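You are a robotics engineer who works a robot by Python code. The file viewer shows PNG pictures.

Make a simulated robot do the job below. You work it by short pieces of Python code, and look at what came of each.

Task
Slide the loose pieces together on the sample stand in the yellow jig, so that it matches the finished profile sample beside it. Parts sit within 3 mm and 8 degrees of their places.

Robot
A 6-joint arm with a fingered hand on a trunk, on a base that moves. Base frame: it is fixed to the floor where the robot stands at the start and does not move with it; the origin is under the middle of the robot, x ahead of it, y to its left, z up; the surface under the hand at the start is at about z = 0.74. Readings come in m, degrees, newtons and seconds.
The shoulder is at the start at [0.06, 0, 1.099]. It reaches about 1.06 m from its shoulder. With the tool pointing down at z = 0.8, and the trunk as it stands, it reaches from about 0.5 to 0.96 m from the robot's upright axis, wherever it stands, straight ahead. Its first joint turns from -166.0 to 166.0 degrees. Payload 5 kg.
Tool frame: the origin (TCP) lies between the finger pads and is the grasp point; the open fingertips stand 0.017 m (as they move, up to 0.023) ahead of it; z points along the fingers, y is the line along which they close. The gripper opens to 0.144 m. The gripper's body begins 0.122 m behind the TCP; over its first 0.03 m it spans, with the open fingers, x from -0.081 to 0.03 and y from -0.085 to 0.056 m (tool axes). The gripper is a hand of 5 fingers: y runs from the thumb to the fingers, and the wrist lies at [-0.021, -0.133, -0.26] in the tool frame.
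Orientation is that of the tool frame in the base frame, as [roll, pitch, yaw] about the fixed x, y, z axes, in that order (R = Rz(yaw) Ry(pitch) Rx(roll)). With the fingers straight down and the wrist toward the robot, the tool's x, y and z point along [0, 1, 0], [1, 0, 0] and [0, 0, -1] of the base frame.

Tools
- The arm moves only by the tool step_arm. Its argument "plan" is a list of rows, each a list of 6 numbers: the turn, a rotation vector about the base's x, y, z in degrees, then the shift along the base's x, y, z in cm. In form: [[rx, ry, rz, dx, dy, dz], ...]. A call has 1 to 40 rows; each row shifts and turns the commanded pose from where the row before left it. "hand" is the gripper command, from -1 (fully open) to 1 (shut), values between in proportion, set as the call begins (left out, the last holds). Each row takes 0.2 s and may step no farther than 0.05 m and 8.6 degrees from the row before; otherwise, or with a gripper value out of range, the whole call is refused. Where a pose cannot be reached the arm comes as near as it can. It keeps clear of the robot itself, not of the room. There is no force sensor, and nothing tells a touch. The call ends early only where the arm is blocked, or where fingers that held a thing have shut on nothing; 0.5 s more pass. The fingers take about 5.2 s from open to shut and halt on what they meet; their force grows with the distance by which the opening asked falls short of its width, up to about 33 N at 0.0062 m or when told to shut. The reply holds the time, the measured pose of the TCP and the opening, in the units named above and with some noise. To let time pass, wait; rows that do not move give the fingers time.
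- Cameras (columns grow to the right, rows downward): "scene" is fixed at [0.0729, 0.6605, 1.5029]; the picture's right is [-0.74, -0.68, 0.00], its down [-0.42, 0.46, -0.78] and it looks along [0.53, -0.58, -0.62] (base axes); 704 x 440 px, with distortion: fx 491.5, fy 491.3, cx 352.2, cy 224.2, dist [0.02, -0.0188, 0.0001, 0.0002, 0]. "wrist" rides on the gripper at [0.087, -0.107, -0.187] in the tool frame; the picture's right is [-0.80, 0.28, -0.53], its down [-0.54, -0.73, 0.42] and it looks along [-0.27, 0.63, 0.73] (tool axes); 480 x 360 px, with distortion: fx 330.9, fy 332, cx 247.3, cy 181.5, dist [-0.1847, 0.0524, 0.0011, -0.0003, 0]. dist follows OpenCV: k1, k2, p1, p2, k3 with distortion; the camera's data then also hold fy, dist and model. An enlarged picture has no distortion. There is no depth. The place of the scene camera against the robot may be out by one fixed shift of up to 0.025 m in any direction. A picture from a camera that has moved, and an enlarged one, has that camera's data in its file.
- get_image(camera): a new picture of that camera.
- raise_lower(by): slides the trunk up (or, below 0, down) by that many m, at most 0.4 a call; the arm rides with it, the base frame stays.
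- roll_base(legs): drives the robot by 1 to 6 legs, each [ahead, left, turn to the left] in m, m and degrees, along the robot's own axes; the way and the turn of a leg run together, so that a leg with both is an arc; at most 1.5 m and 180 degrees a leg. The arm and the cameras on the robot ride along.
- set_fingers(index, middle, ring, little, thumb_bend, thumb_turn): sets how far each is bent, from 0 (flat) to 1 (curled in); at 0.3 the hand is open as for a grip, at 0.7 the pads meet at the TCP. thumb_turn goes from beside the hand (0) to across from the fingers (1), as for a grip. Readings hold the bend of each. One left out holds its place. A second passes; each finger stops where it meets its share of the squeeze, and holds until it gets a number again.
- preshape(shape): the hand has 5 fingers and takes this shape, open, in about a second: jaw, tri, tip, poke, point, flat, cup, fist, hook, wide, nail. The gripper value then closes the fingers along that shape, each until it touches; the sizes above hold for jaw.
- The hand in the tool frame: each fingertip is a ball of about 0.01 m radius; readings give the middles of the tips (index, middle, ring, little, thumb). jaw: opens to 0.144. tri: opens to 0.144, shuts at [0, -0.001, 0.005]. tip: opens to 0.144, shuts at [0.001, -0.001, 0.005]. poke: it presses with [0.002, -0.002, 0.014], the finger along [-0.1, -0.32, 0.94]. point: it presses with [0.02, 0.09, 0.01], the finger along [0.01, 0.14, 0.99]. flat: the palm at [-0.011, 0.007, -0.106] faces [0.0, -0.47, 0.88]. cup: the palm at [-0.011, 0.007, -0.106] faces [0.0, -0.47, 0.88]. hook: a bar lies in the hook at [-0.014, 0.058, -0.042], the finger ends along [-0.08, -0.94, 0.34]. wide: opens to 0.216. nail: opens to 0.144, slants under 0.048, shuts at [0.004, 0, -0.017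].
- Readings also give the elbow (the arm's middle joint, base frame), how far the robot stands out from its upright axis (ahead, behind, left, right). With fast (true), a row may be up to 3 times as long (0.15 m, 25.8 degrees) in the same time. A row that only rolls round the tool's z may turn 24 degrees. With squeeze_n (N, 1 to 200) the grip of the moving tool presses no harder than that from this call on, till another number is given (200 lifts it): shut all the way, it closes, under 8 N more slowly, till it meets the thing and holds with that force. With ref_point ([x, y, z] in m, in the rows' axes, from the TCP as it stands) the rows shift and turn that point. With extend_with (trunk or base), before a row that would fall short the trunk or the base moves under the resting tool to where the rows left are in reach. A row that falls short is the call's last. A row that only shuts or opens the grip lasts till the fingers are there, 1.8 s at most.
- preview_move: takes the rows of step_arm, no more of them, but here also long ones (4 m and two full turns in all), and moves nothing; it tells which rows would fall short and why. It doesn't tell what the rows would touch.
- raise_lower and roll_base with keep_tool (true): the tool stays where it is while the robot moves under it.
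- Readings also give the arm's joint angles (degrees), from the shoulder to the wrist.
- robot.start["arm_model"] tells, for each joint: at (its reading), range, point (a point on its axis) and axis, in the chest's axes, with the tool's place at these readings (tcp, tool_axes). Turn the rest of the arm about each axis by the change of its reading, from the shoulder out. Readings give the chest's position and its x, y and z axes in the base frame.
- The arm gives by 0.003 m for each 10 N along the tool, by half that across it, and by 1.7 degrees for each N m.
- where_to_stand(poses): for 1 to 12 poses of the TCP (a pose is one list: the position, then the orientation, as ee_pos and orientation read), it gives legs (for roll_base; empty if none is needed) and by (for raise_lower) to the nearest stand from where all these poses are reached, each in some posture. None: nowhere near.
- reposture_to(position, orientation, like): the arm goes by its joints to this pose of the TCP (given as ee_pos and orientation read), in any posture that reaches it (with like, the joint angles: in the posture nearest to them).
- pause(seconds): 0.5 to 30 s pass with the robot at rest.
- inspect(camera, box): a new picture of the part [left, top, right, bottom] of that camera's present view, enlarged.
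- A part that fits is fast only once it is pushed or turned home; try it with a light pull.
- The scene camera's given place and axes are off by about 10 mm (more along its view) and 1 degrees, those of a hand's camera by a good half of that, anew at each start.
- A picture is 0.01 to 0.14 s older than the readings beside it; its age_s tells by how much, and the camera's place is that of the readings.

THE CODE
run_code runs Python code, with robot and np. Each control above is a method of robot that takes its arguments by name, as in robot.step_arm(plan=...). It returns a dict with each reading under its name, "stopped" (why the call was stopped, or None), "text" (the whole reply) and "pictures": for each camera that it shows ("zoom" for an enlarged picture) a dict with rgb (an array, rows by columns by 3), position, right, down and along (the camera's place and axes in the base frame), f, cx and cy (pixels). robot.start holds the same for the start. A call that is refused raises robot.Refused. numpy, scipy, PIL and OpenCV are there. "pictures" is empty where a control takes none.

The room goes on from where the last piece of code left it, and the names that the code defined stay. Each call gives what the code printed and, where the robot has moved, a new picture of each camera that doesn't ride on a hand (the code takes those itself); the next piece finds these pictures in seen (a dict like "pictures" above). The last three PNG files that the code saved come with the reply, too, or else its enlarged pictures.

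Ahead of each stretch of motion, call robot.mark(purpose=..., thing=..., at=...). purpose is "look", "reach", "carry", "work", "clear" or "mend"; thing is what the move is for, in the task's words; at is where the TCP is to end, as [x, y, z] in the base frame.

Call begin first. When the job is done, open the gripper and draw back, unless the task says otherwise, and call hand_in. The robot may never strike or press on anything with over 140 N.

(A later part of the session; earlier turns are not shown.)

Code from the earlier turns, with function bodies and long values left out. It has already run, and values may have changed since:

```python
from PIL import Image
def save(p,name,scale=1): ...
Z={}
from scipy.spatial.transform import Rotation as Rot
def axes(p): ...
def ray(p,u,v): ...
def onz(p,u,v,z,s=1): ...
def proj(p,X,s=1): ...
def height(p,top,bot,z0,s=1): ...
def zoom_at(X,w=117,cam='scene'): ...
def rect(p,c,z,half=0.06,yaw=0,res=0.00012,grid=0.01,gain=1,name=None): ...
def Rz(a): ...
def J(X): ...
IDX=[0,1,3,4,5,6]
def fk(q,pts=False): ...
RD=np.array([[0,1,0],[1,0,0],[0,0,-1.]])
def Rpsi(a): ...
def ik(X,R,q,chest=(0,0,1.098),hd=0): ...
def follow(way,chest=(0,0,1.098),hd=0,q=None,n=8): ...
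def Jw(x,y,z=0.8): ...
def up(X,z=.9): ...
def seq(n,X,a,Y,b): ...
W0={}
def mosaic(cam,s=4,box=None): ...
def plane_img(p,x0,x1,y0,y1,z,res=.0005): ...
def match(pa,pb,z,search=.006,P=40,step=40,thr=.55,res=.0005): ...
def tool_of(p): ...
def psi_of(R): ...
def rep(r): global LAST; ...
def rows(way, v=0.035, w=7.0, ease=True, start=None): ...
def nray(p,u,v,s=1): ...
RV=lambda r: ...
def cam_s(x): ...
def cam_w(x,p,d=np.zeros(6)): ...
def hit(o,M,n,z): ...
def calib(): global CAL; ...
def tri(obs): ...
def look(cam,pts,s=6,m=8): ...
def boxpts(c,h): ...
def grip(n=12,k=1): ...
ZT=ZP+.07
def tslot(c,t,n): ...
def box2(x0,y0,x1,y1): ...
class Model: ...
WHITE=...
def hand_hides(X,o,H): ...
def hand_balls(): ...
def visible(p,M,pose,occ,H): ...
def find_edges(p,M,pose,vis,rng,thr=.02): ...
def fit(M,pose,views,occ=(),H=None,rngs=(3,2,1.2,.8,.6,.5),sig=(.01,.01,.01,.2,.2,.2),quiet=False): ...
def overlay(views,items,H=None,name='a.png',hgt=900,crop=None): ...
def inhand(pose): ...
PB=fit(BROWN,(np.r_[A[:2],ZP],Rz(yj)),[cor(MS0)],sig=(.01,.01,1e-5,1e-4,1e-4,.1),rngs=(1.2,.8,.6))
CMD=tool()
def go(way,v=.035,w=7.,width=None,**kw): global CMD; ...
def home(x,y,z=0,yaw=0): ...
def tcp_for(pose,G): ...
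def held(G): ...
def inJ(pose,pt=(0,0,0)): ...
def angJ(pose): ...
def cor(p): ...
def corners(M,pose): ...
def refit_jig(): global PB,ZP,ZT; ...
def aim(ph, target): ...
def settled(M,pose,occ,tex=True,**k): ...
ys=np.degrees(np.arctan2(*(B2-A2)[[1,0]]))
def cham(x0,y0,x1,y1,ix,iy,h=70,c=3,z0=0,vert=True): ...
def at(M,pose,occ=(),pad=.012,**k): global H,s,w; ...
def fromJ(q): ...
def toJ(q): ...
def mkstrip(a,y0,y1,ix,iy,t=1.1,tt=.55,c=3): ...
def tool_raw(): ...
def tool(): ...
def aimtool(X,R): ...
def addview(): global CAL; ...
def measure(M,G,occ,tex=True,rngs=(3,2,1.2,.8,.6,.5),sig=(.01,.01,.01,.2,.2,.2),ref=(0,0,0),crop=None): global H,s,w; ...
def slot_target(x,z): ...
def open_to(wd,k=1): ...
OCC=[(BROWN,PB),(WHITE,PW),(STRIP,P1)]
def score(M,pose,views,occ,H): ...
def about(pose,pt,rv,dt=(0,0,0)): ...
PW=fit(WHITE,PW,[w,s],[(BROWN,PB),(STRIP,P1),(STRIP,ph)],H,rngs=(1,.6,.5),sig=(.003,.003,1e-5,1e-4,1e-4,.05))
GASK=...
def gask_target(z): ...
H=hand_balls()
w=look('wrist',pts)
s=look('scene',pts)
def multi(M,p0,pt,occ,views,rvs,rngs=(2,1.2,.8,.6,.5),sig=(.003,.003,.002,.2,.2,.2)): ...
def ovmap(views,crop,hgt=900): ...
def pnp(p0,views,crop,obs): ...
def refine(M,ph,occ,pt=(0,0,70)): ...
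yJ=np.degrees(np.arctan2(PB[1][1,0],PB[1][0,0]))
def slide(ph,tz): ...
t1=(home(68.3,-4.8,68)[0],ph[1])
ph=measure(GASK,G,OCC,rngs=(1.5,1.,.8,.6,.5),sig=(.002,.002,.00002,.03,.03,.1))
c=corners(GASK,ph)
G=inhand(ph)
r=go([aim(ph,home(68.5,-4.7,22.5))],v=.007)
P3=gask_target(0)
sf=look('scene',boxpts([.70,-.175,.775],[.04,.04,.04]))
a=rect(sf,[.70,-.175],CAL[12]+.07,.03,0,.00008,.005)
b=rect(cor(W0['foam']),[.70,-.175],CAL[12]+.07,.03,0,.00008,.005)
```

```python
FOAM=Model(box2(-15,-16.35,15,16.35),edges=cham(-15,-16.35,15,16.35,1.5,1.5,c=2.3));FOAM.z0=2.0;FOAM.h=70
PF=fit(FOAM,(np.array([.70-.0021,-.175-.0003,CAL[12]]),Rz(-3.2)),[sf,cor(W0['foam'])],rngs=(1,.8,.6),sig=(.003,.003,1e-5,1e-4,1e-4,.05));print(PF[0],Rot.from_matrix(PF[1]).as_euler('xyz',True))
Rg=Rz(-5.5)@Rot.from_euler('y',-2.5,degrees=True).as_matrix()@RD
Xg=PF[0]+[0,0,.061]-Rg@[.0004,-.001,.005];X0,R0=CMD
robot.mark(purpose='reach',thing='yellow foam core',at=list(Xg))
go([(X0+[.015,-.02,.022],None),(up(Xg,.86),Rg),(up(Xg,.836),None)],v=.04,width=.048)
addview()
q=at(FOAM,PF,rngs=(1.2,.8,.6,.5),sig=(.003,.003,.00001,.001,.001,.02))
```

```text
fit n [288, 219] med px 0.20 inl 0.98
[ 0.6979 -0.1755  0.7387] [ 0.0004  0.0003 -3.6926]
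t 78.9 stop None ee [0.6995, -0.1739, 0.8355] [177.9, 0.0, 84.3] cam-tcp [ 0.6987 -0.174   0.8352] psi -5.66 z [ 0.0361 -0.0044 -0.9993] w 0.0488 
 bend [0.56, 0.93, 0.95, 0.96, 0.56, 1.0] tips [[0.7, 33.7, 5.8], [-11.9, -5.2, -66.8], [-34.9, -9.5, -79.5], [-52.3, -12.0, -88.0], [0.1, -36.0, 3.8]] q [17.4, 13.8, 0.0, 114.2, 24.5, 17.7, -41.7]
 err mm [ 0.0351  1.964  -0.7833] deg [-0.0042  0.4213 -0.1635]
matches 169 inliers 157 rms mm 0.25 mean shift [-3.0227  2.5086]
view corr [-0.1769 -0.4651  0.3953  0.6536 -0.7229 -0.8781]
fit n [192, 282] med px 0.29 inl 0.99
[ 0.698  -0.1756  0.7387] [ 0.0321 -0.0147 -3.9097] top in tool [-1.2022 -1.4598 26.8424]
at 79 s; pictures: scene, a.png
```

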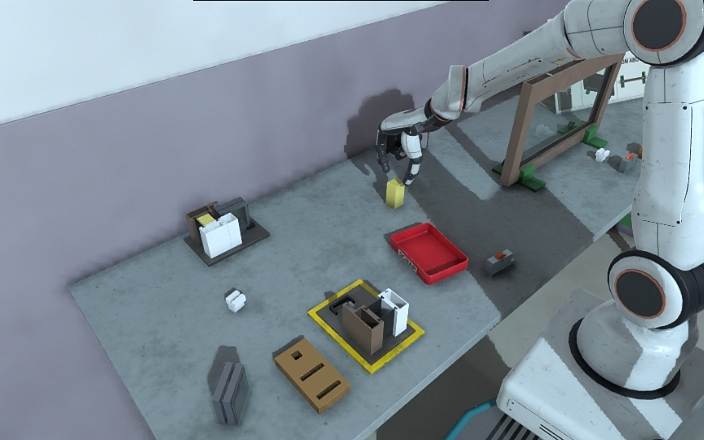

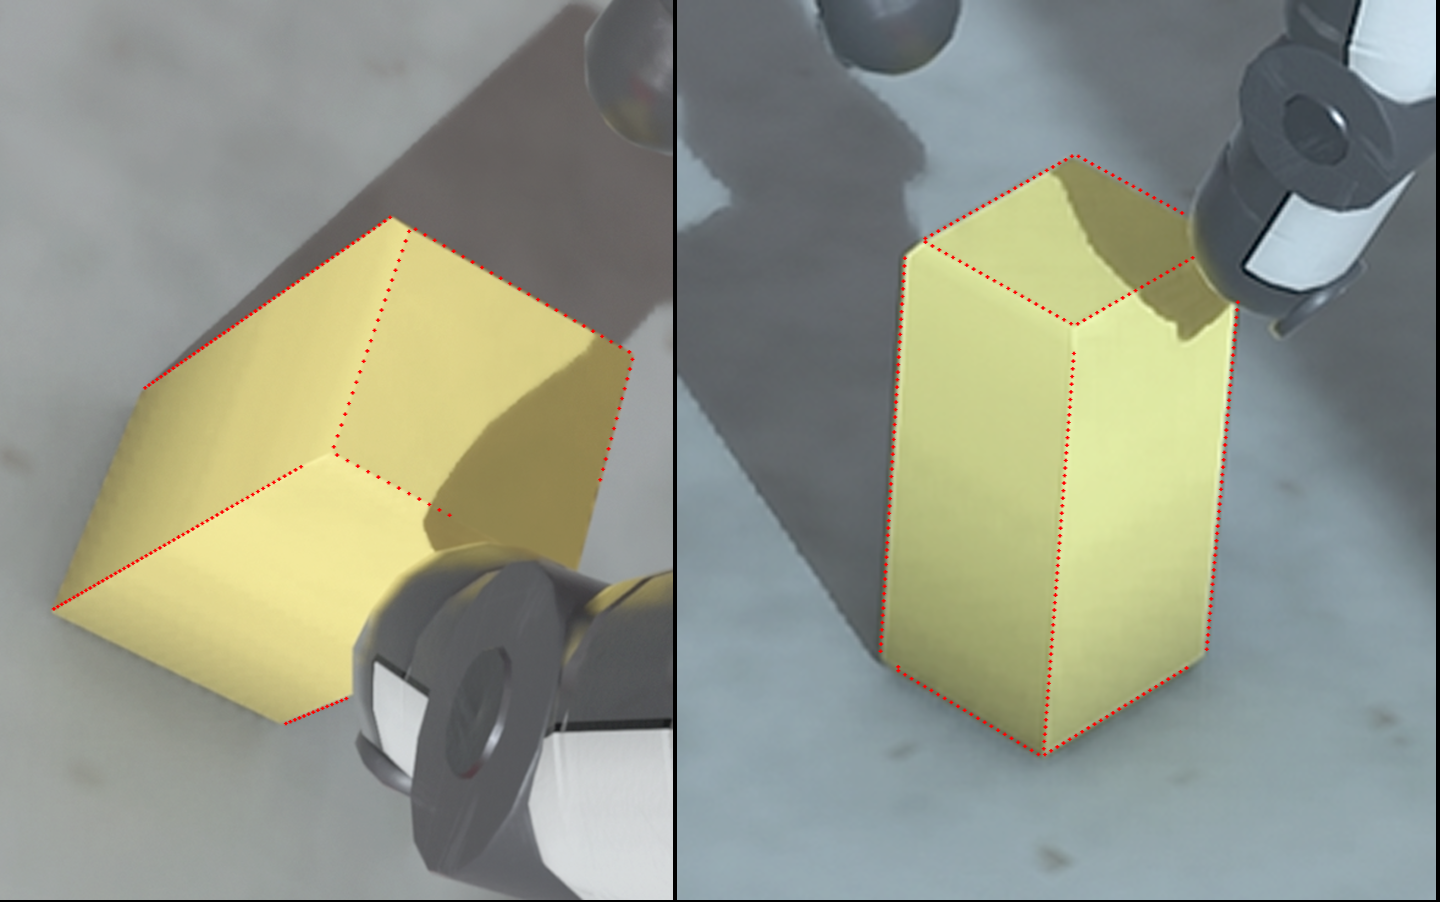

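```python
Pb=box2(-15,-16.35,15,16.35);FOAM.set(list(FOAM.E)+[np.array([[*Pb[i],2.3],[*Pb[(i+1)%4],2.3]]) for i in range(4)])
Xg=q[0]+[0,0,.061]-Rg@[0,-.001,.005]
go([aimtool(Xg,Rg)],v=.012);addview()
q=at(FOAM,PF,rngs=(1.2,.8,.6,.5),sig=(.003,.003,.00001,.001,.001,.02));sc=score(FOAM,q,[w,s],[],H);print(sc)
if sc>.5:
    grip(6);addview()
    q=at(FOAM,q,rngs=(3,2,1.2,.8,.6,.5),sig=(.003,.003,.001,.05,.05,.1));print(inhand(q),score(FOAM,q,[w,s],[],H))
```

```text
t 80.2 stop None ee [0.6968, -0.1738, 0.8053] [178.1, 0.1, 84.3] cam-tcp [ 0.6972 -0.1749  0.8043] psi -5.58 z [ 0.0366 -0.0041 -0.9993] w 0.0488 
 bend [0.56, 0.93, 0.95, 0.96, 0.56, 1.0] tips [[0.7, 33.7, 5.8], [-11.9, -5.2, -66.8], [-34.9, -9.5, -79.5], [-52.3, -12.0, -88.0], [0.1, -36.0, 3.8]] q [17.6, 16.5, 0.0, 115.6, 35.2, 13.8, -50.8]
 err mm [-1.6521  2.2373 -0.8137] deg [ 0.0404  0.7733 -0.2966]
matches 158 inliers 144 rms mm 0.23 mean shift [-2.6488  3.0994]
view corr [-0.4717 -0.0494  0.3893 -0.4236  0.761  -2.6206]
fit n [238, 313] med px 0.27 inl 0.95
[ 0.6978 -0.1754  0.7387] [ 0.0083  0.0674 -4.0304] top in tool [-0.3695  1.2544 -3.9561]
0.9281867145421903
t 81.9 stop None ee [0.6967, -0.1737, 0.8057] [178.1, 0.1, 84.3] cam-tcp [ 0.6972 -0.1748  0.8047] psi -5.59 z [ 0.037  -0.0043 -0.9993] w 0.0266 
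 bend [0.64, 0.97, 0.98, 0.99, 0.62, 1.0] tips [[0.9, 20.6, 4.8], [-12.4, -5.7, -75.3], [-34.7, -10.3, -85.8], [-51.1, -9.9, -93.7], [-0.2, -26.2, 3.8]] q [17.6, 16.5, 0.0, 115.7, 35.1, 13.8, -50.8]
matches 161 inliers 151 rms mm 0.25 mean shift [-2.8779  2.5731]
view corr [-0.4249 -0.135   0.3815 -0.2591  0.7557 -2.1694]
fit n [215, 295] med px 0.24 inl 0.99
[ 0.6979 -0.1751  0.7393] [ 0.2714 -2.56   -3.3465] top in tool [-0.507  -1.8707 -4.239 ]
(array([ 0.    , -0.0013,  0.0658]), array([[ 0.0412,  0.9991, -0.0076],
       [ 0.9991, -0.0413, -0.0079],
       [-0.0082, -0.0072, -0.9999]])) 0.9843444227005871
at 82 s; pictures: scene, a.png
```

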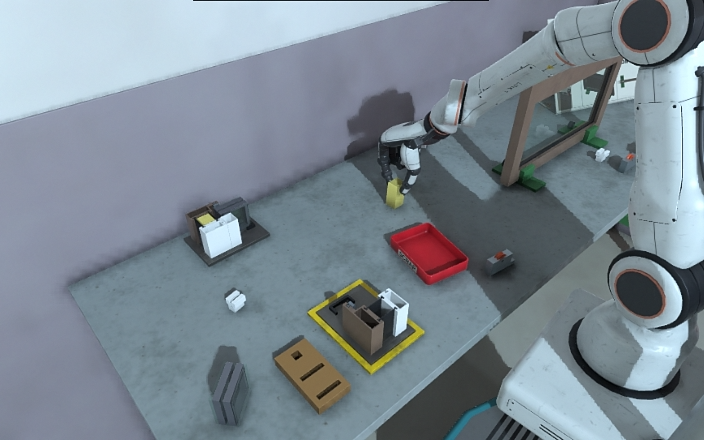

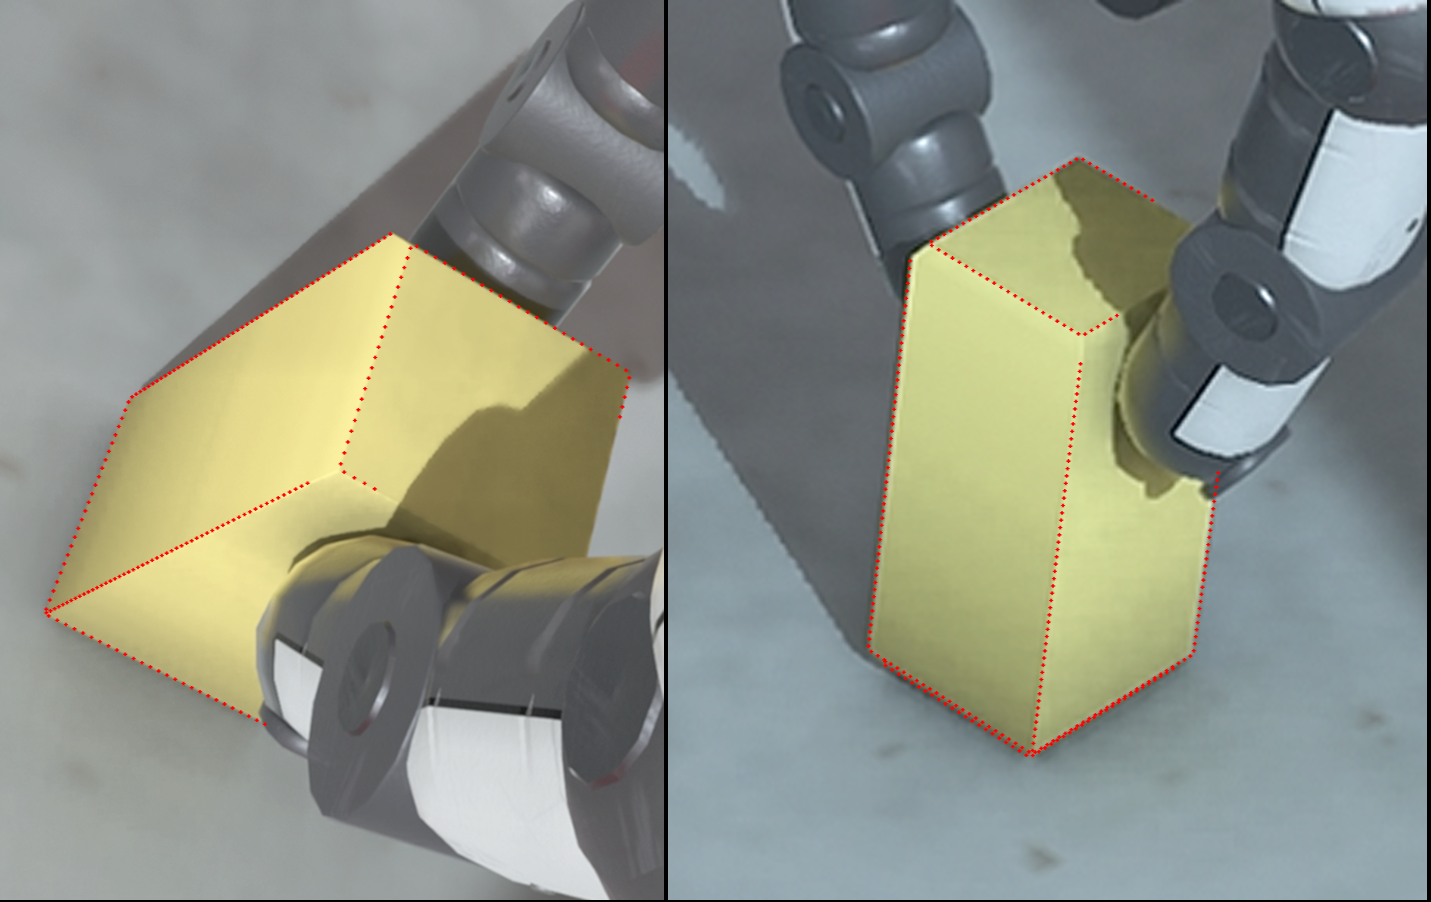

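```python
G=inhand(q);X0,R0=CMD
def foam_target(z):return home(25.75,-45.8,z)
Xh,Rh=aim(q,foam_target(76))
robot.mark(purpose='carry',thing='yellow foam core',at=list(aim(q,foam_target(22))[0]))
go([(up(X0,.86),None),(up(X0*.7+Xh*.3,.895),None),(up(Xh,.9),Rh),(Xh,None)],v=.035)
ph=measure(FOAM,G,OCC);print(inhand(ph)[0],score(FOAM,ph,[w,s],OCC,H))
PW=fit(WHITE,PW,[w,s],[(FOAM,ph),OCC[0]]+OCC[2:],H,rngs=(1,.6,.5),sig=(.003,.003,1e-5,1e-4,1e-4,.05));print(inJ(PW),angJ(PW));OCC[1]=(WHITE,PW)
```

```text
t 86.1 stop None ee [0.4627, 0.1717, 0.8883] [-179.8, 0.6, 81.4] cam-tcp [0.4634 0.1717 0.8885] psi -8.44 z [-0.0032 -0.0092 -1.    ] w 0.0266 
 bend [0.64, 1.0, 1.0, 1.0, 0.62, 1.0] tips [[0.9, 20.6, 4.8], [-12.0, -3.0, -82.7], [-36.7, -5.7, -93.4], [-53.1, -8.2, -100.5], [-0.2, -26.2, 3.8]] q [-43.6, -16.6, 0.0, 137.9, -57.3, 50.7, 67.3]
 err mm [ 0.3941  3.2533 -0.7622] deg [-0.1197  0.4543 -0.2135]
matches 246 inliers 237 rms mm 0.23 mean shift [ 2.1578 -6.9228]
view corr [-0.6915 -0.3522  0.3607  0.2538 -0.5406 -1.7151]
fit n [215, 259] med px 0.31 inl 0.93
brown check [-0.2773 -0.0636  0.008 ]
brown check [-0.0708  0.0236  0.0013]
part [ 27.9147 -45.0038  75.3823] [ 0.0271 -0.1624  0.0022]
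[ 0.     -0.0013  0.066 ] 0.9201680672268907
fit n [280, 331] med px 0.40 inl 0.90
[ -0.0174 -62.7925  -0.0785] [ 0.0113  0.1192 -0.7031]
at 86 s; pictures: scene, a.png
```

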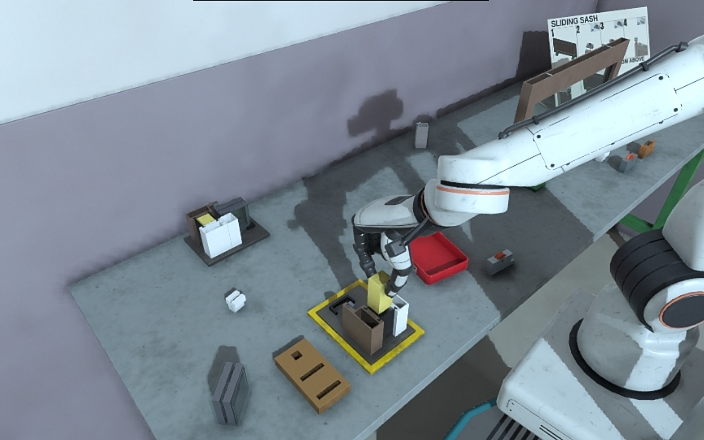

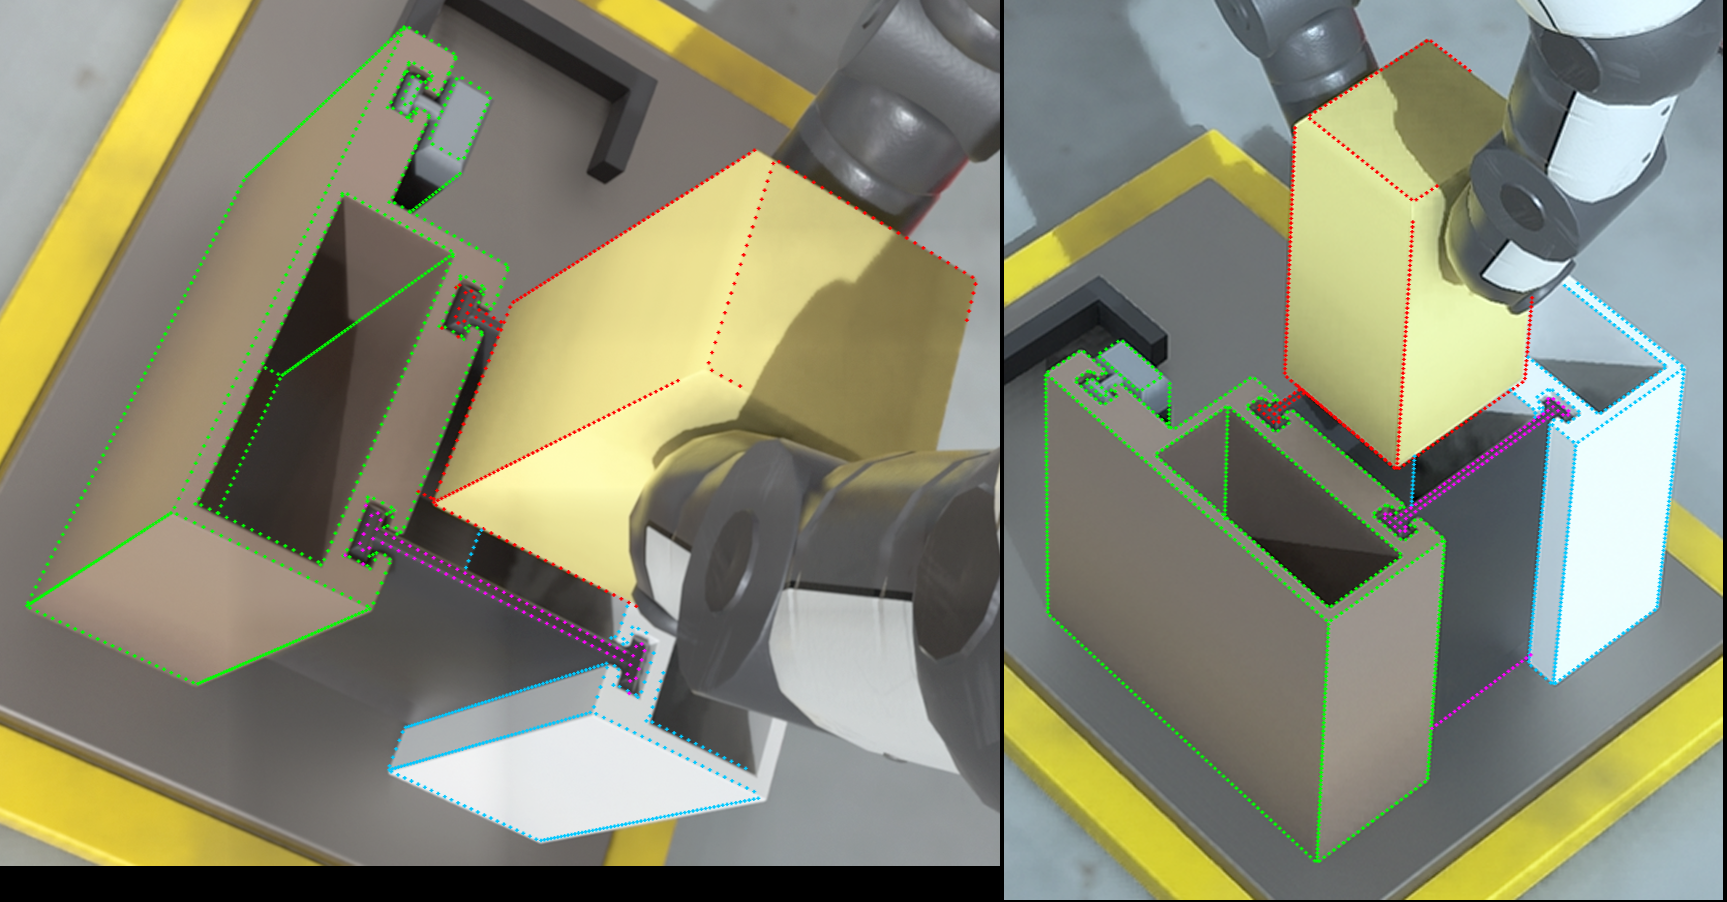

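```python
def foam_target(z):return home(25.6,-45.85,z,-.3)
G=inhand(ph)
robot.mark(purpose='work',thing='yellow foam core',at=list(aim(ph,foam_target(22))[0]))
go([aim(ph,foam_target(71.8))],v=.003)
ph=measure(FOAM,G,OCC,rngs=(1.5,1,.8,.6,.5));print(inhand(ph)[0]);e=inJ(ph)-inJ(foam_target(71.8))
if np.abs(e[:2]).max()<1.3:
    G=inhand(ph);go([aim(ph,foam_target(69.5)),aim(ph,foam_target(58))],v=.004)
    ph=measure(FOAM,G,OCC,rngs=(1.5,1,.8,.6,.5));print(inhand(ph)[0])
```

```text
t 87.3 stop None ee [0.4604, 0.1711, 0.8847] [-179.9, 0.6, 81.4] cam-tcp [0.4592 0.1699 0.8844] psi -8.56 z [-0.0022 -0.0104 -0.9999] w 0.0266 
 bend [0.64, 1.0, 1.0, 1.0, 0.62, 1.0] tips [[0.9, 20.6, 4.8], [-12.0, -3.0, -82.7], [-36.7, -5.7, -93.4], [-53.1, -8.2, -100.5], [-0.2, -26.2, 3.8]] q [-43.7, -16.6, 0.0, 138.5, -57.7, 50.2, 68.2]
 err mm [-1.6351  2.0129 -1.2541] deg [-0.1832  0.2354 -0.0276]
matches 244 inliers 230 rms mm 0.24 mean shift [ 0.1763 -7.6761]
view corr [ 1.7559  0.3795  0.3186  1.4977 -0.0678  0.3939]
fit n [215, 259] med px 0.26 inl 0.95
brown check [-0.2116 -0.0319  0.0085]
brown check [-0.0719  0.0262  0.0013]
part [ 26.2835 -46.2911  71.2548] [ 0.0511 -0.1759 -0.0388]
[-0.     -0.0013  0.066 ]
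t 89.0 stop None ee [0.461, 0.171, 0.8717] [-179.9, 0.6, 81.0] cam-tcp [0.4606 0.1707 0.8718] psi -8.99 z [-0.003  -0.0105 -0.9999] w 0.0266 
 bend [0.64, 1.0, 1.0, 1.0, 0.62, 1.0] tips [[0.9, 20.6, 4.8], [-12.0, -3.0, -82.7], [-36.7, -5.7, -93.4], [-53.1, -8.2, -100.5], [-0.2, -26.2, 3.8]] q [-43.8, -15.2, 0.0, 139.3, -59.0, 48.8, 71.3]
 err mm [ 0.1671  2.2721 -0.6554] deg [-0.1543  0.0973 -0.1968]
matches 234 inliers 221 rms mm 0.22 mean shift [ 0.9072 -6.3343]
view corr [ 0.7718 -0.3018  0.3099  0.3091 -0.4929  0.0618]
fit n [154, 167] med px 0.22 inl 0.97
brown check [-0.2668 -0.0404  0.0089]
brown check [-0.1086  0.054   0.001 ]
part [ 27.1389 -46.5918  58.2464] [-0.2227 -0.4006 -0.3764]
[-0.0004 -0.0008  0.0664]
at 89 s; pictures: scene, a.png
```

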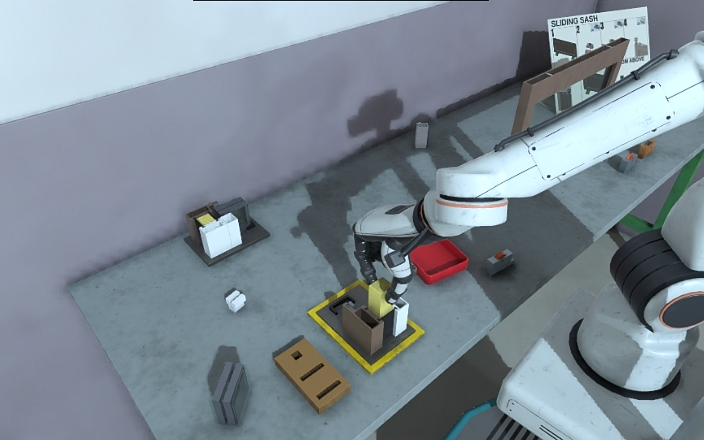

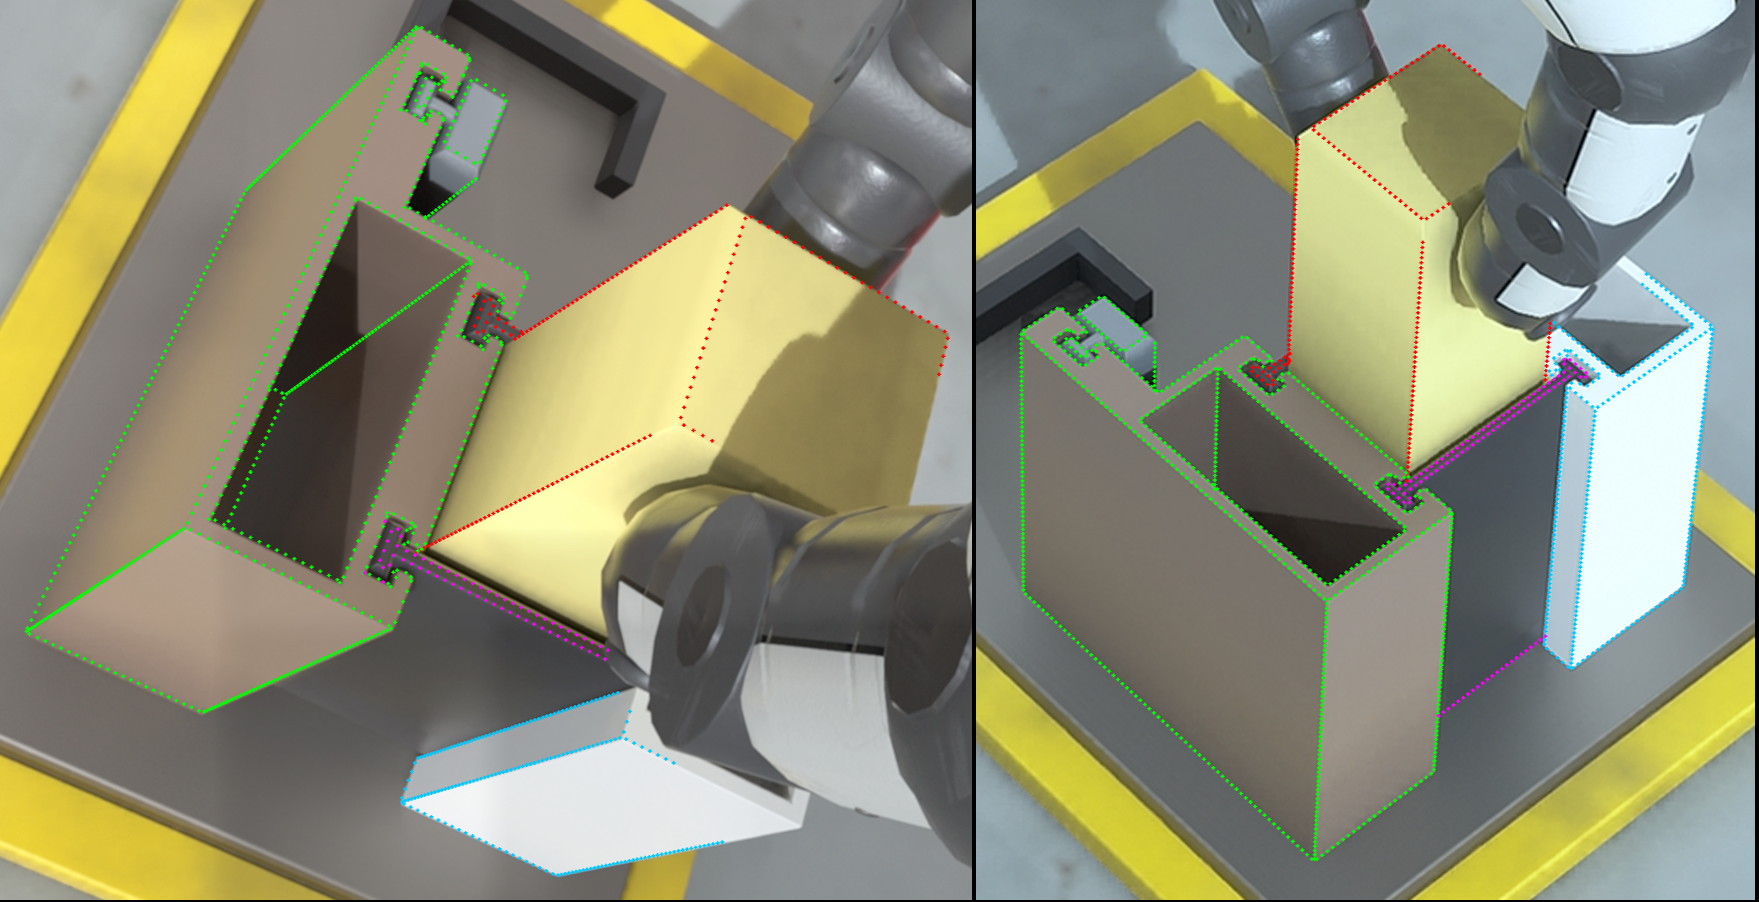

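```python
G=inhand(ph)
r=go([aim(ph,foam_target(52)),aim(ph,foam_target(19))],v=.007)
assert r['stopped'] is None and tool()[0][2]-CMD[0][2]<.003
robot.mark(purpose='clear',thing='yellow foam core',at=list(CMD[0]))
open_to(.048)
P4=foam_target(0)
settled(FOAM,P4,OCC,rngs=(1.5,.8,.6,.5),sig=(.001,.001,.001,.005,.005,.05))
OCC.append((FOAM,P4))
b0=onz(cor(Z['right']),603,91,CAL[12]+.07,1.5);print(b0)
sb=look('scene',boxpts([b0[0],b0[1],.775],[.04,.04,.04]))
a=rect(sb,b0,CAL[12]+.07,.028,133.4,.00007,.005,gain=1.0)
p=cor(Z['sample2']);A2=onz(p,90,395,CAL[12]+.0785,2);b=rect(p,A2+Rz(ys)@[.065,-.076,0],A2[2],.028,ys,.00007,.005,gain=.6)
Image.fromarray(np.hstack([a,b])).save('b.png')
```

```text
t 91.0 stop None ee [0.4597, 0.1723, 0.8328] [-179.2, 0.2, 81.1] cam-tcp [0.4597 0.1732 0.8329] psi -8.97 z [-0.0142  0.0003 -0.9999] w 0.0247 
 bend [0.62, 1.0, 1.0, 1.0, 0.62, 1.0] tips [[0.0, 21.5, 5.9], [-12.0, -3.0, -82.7], [-36.7, -5.7, -93.4], [-53.1, -8.2, -100.5], [-0.7, -24.8, 4.1]] q [-43.5, -11.0, 0.0, 141.8, -62.2, 43.1, 79.9]
 err mm [ 0.3172  4.2158 -0.2281] deg [ 0.1923  0.3669 -0.2553]
t 92.5 stop None ee [0.4594, 0.1726, 0.8327] [-179.2, 0.2, 81.1] cam-tcp [0.4594 0.1735 0.8328] psi -8.99 z [-0.0151  0.0009 -0.9999] w 0.0499 
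 bend [0.56, 0.94, 0.96, 0.98, 0.56, 1.0] tips [[0.4, 35.4, 6.8], [-13.6, -5.9, -68.8], [-36.6, -9.1, -82.1], [-51.2, -10.8, -91.3], [0.1, -35.4, 3.7]] q [-43.5, -11.0, 0.0, 141.8, -62.2, 43.0, 79.9]
matches 186 inliers 162 rms mm 0.25 mean shift [ 0.06   -6.0818]
view corr [ 0.0941 -1.1964  0.0478 -0.9431 -0.2874 -0.3998]
fit n [72, 72] med px 0.54 inl 0.75
brown check [-0.3549  0.1296  0.0111]
brown check [-0.1281  0.0642  0.0009]
part [ 24.5156 -49.3117   2.2093] [-3.3209 -0.35   -2.7741]
[ 0.8255 -0.4603  0.8087]
at 93 s; pictures: scene, a.png, b.png
```

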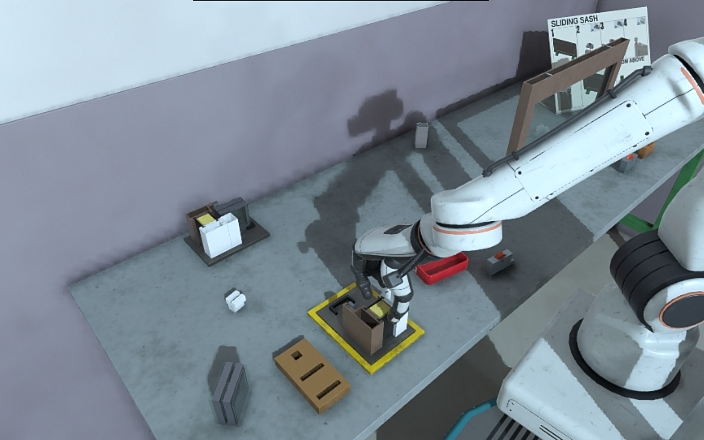

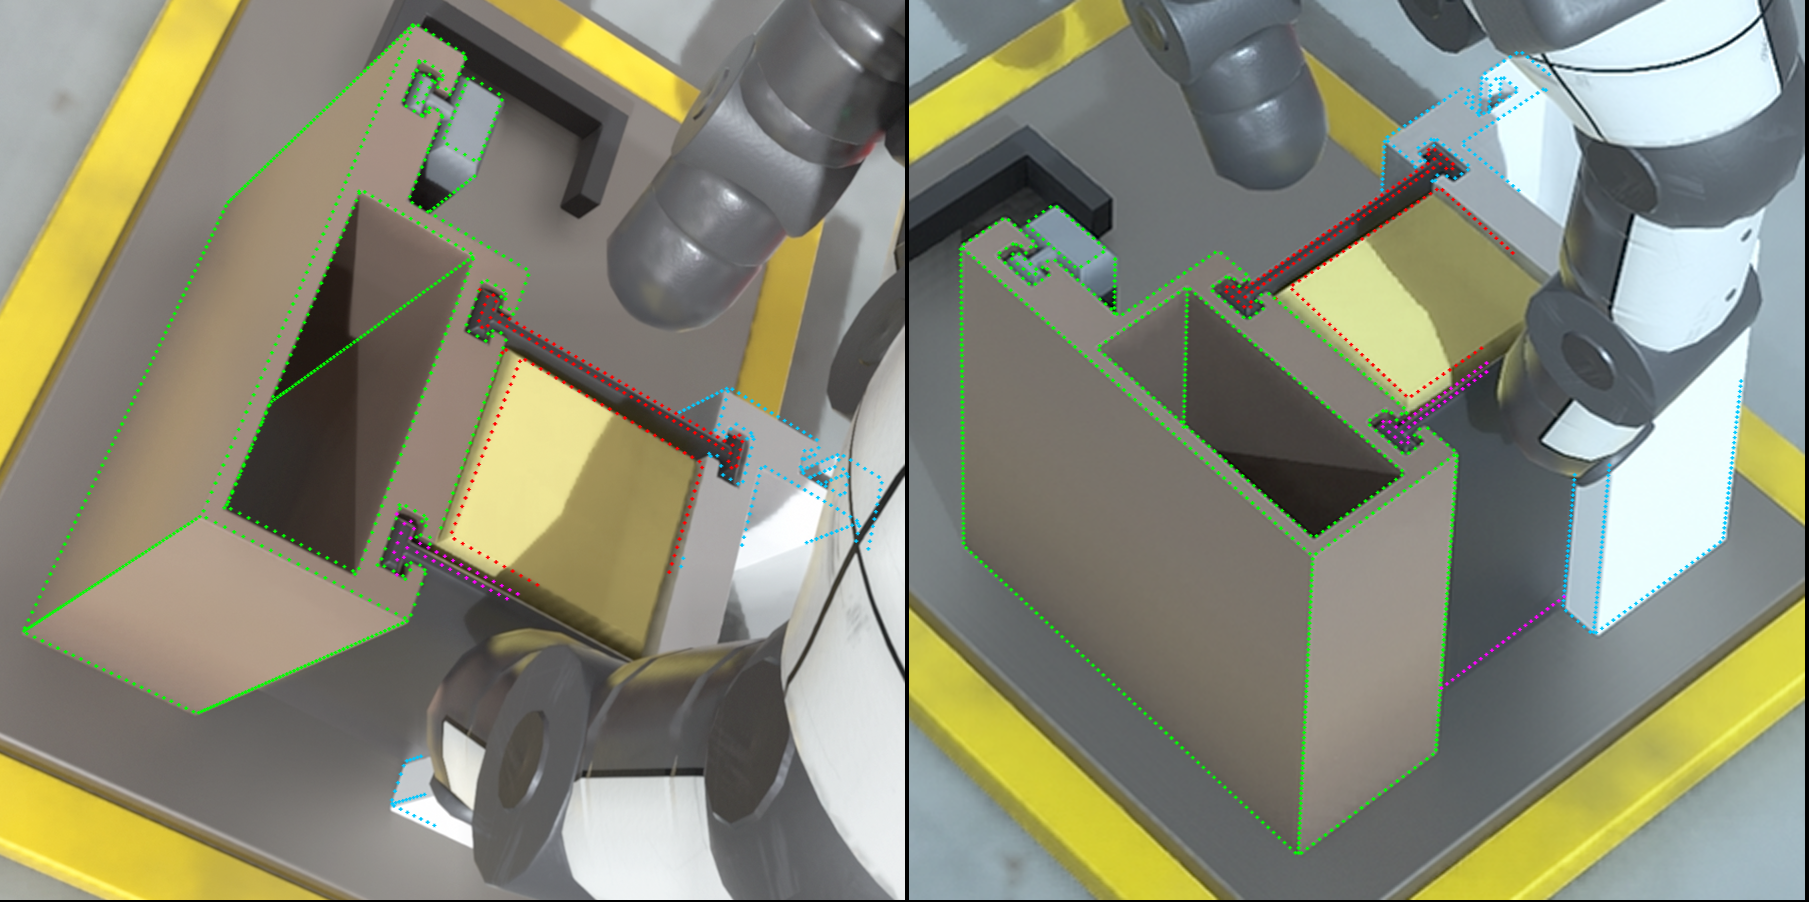

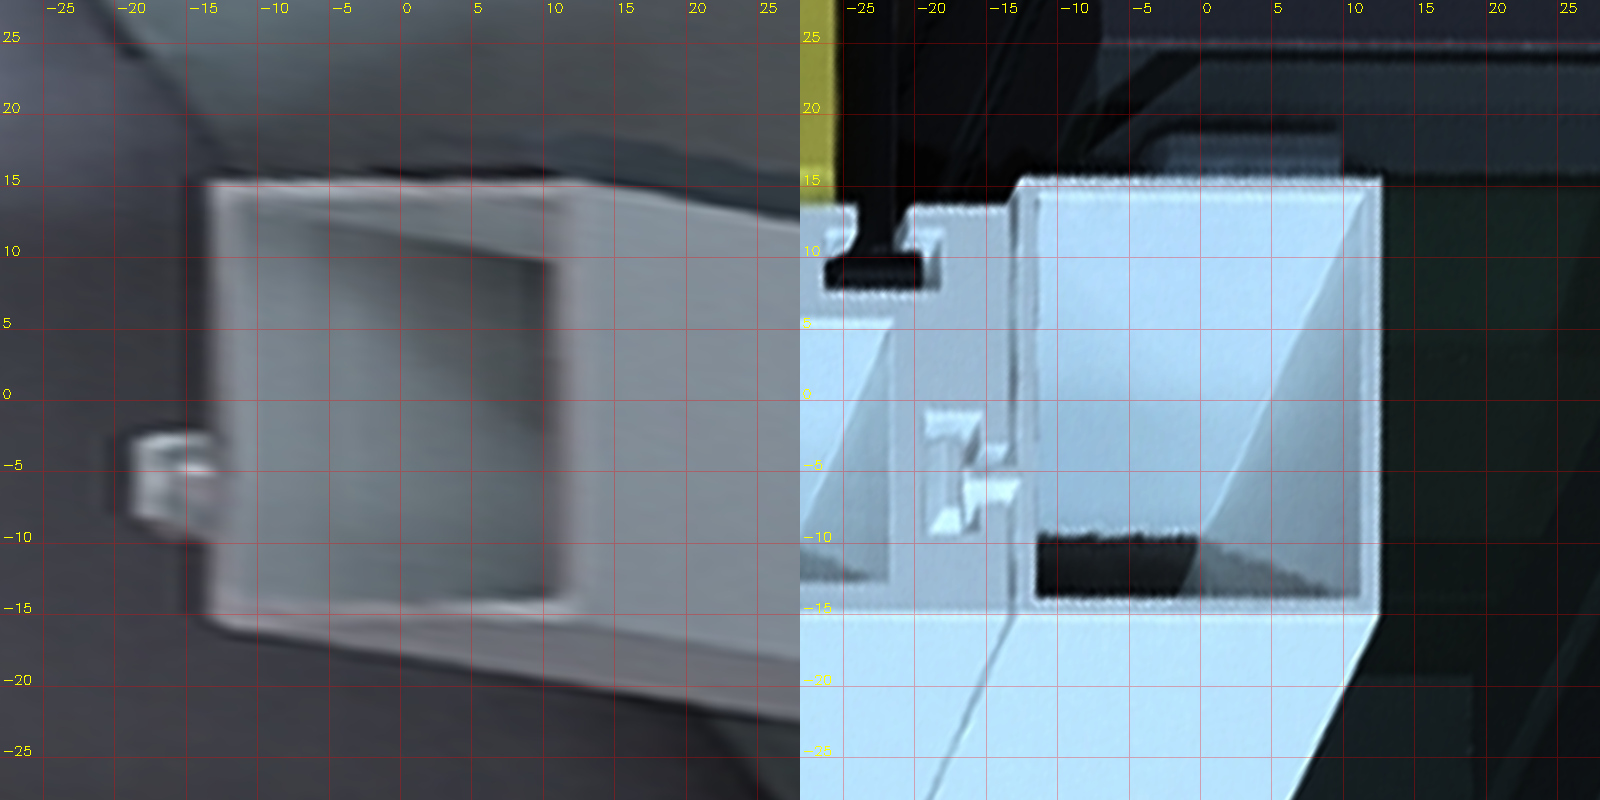

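```python
outer=[(-12.7,-15.3),(12.7,-15.3),(12.7,15.3),(10.7,15.3),(10.7,18.4),(-3.1,18.4),(-3.1,15.3),(-12.7,15.3),(-12.7,-4),(-15.95,-4),(-15.95,-1.8),(-18.65,-1.8),(-18.65,-8.8),(-15.95,-8.8),(-15.95,-6.6),(-12.7,-6.6)]
hole=box2(-11.3,-13.9,11.3,13.9)
BEAD=Model(outer,[hole],edges=list(Model(box2(-12.7,-15.3,12.7,15.3),[hole]).E)+[np.array(e) for e in cham(-18.65,-8.8,-15.95,-1.8,.65,.9,c=1.4)])
PD=fit(BEAD,(np.r_[b0[:2],CAL[12]]+Rz(133.4)@[-.0005,0,0],Rz(133.8)),[sb],rngs=(1.2,.8,.6),sig=(.003,.003,1e-5,1e-4,1e-4,.05));print(PD[0],Rot.from_matrix(PD[1]).as_euler('xyz',True))
yb=Rot.from_matrix(PD[1]).as_euler('xyz',True)[2]
Rg=Rz(yb-180-1.5)@Rot.from_euler('y',-1.,degrees=True).as_matrix()@RD
Xg=PD[0]+PD[1]@[0,.0088,.061]-Rg@[0,-.002,.005];X0,R0=CMD
def bead_target(z,dx=0,dy=0):return PW[0]+PW[1]@np.array([64.9+dx,-13.4+dy,0])/1000+[0,0,z/1000],PB[1]@Rz(angJ(PW)[2])
Gp=(Rg.T@(PD[0]-Xg),Rg.T@PD[1]);Xh,Rh=tcp_for(bead_target(80),Gp);Xe=tcp_for(bead_target(18),Gp)[0]
print(Xg,Xh,psi_of(Rh),'wall',onz(cor(Z['right']),560,115,CAL[12],1.5))
pl=rows([(up(Xg,.85),Rg),(Xg,None),(up(Xg,.85),None),(up(Xh,.9),Rh),(Xe,None)],.06,12,False,CMD);print(len(pl),robot.preview_move(plan=pl)['text'])
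follow([('b',Xg,yb-181.5),('bu',up(Xg,.85),yb-181.5),('h',Xh,psi_of(Rh)-360),('e',Xe,psi_of(Rh)-360)],tuple(LAST['chest position']),q=np.array(LAST['joint angles'])[IDX]);print(LAST['chest position'])
```

```text
fit n [414] med px 0.34 inl 0.96
[ 0.8261 -0.4608  0.7387] [ -0.0003  -0.     133.7805]
[ 0.821  -0.4683  0.8048] [0.4935 0.1441 0.8933] 171.50208397087945 wall [ 0.9009 -0.5367  0.7387]
27 every row is in reach
fingertips at the last pose, as now bent (base frame): [[0.46, 0.151, 0.825], [0.503, 0.158, 0.9], [0.509, 0.18, 0.913], [0.514, 0.195, 0.922], [0.529, 0.141, 0.827]]
b        [ 29.  52.  58. -30.  42.  19.] err 0.00 worst 0.00 minq5 20
bu       [ 29.  49.  56. -29.  47.  15.] err 0.00 worst 0.00 minq5 42
h        [-19.  22.  94. -25. 121. 164.] err 0.00 worst 0.00 minq5 53
e        [-19.  26.  97. -19. 111. 167.] err 0.00 worst 0.00 minq5 111
[0.0466, -0.0396, 0.9786]
at 93 s; pictures: scene
```

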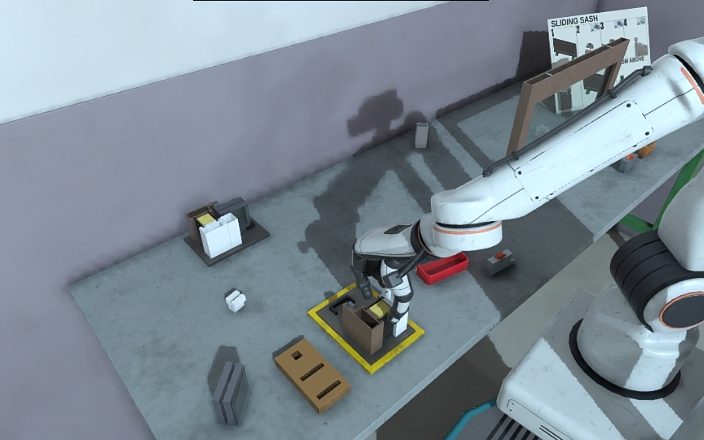

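```python
robot.mark(purpose='reach',thing='white glazing bead',at=list(Xg))
go([(X0+[.012,-.02,.022],None),(up(Xg+[-.01,.015,0],.86),Rg),(up(Xg,.836),None)],v=.042)
addview()
q=at(BEAD,PD,rngs=(2,1.2,.8,.6,.5),sig=(.003,.003,.00001,.001,.001,.02));print(score(BEAD,q,[w,s],[],H))
rect(w,q[0],CAL[12]+.07,.024,yb,.00006,.002,name='b.png');
```

```text
t 97.8 stop None ee [0.8203, -0.4658, 0.8349] [179.6, 0.1, 42.3] cam-tcp [ 0.8198 -0.467   0.8353] psi -47.87 z [ 0.0064 -0.0084 -0.9999] w 0.0499 
 bend [0.56, 0.93, 0.95, 0.96, 0.56, 1.0] tips [[0.6, 34.7, 6.7], [-13.4, -5.7, -67.8], [-35.2, -9.5, -79.5], [-52.9, -12.1, -87.9], [0.1, -35.4, 3.7]] q [29.2, 48.7, 0.0, 58.9, -30.0, 44.0, 18.3]
 err mm [-1.144   1.2916 -0.7374] deg [ 0.2573  0.3063 -0.1469]
few 5
fit n [429, 327] med px 0.48 inl 0.87
[ 0.8266 -0.461   0.7387] [ -0.0802   0.0618 133.2156] top in tool [ 8.9547 -0.2779 26.5166]
0.8279430789133247
at 98 s; pictures: scene, a.png, b.png
```

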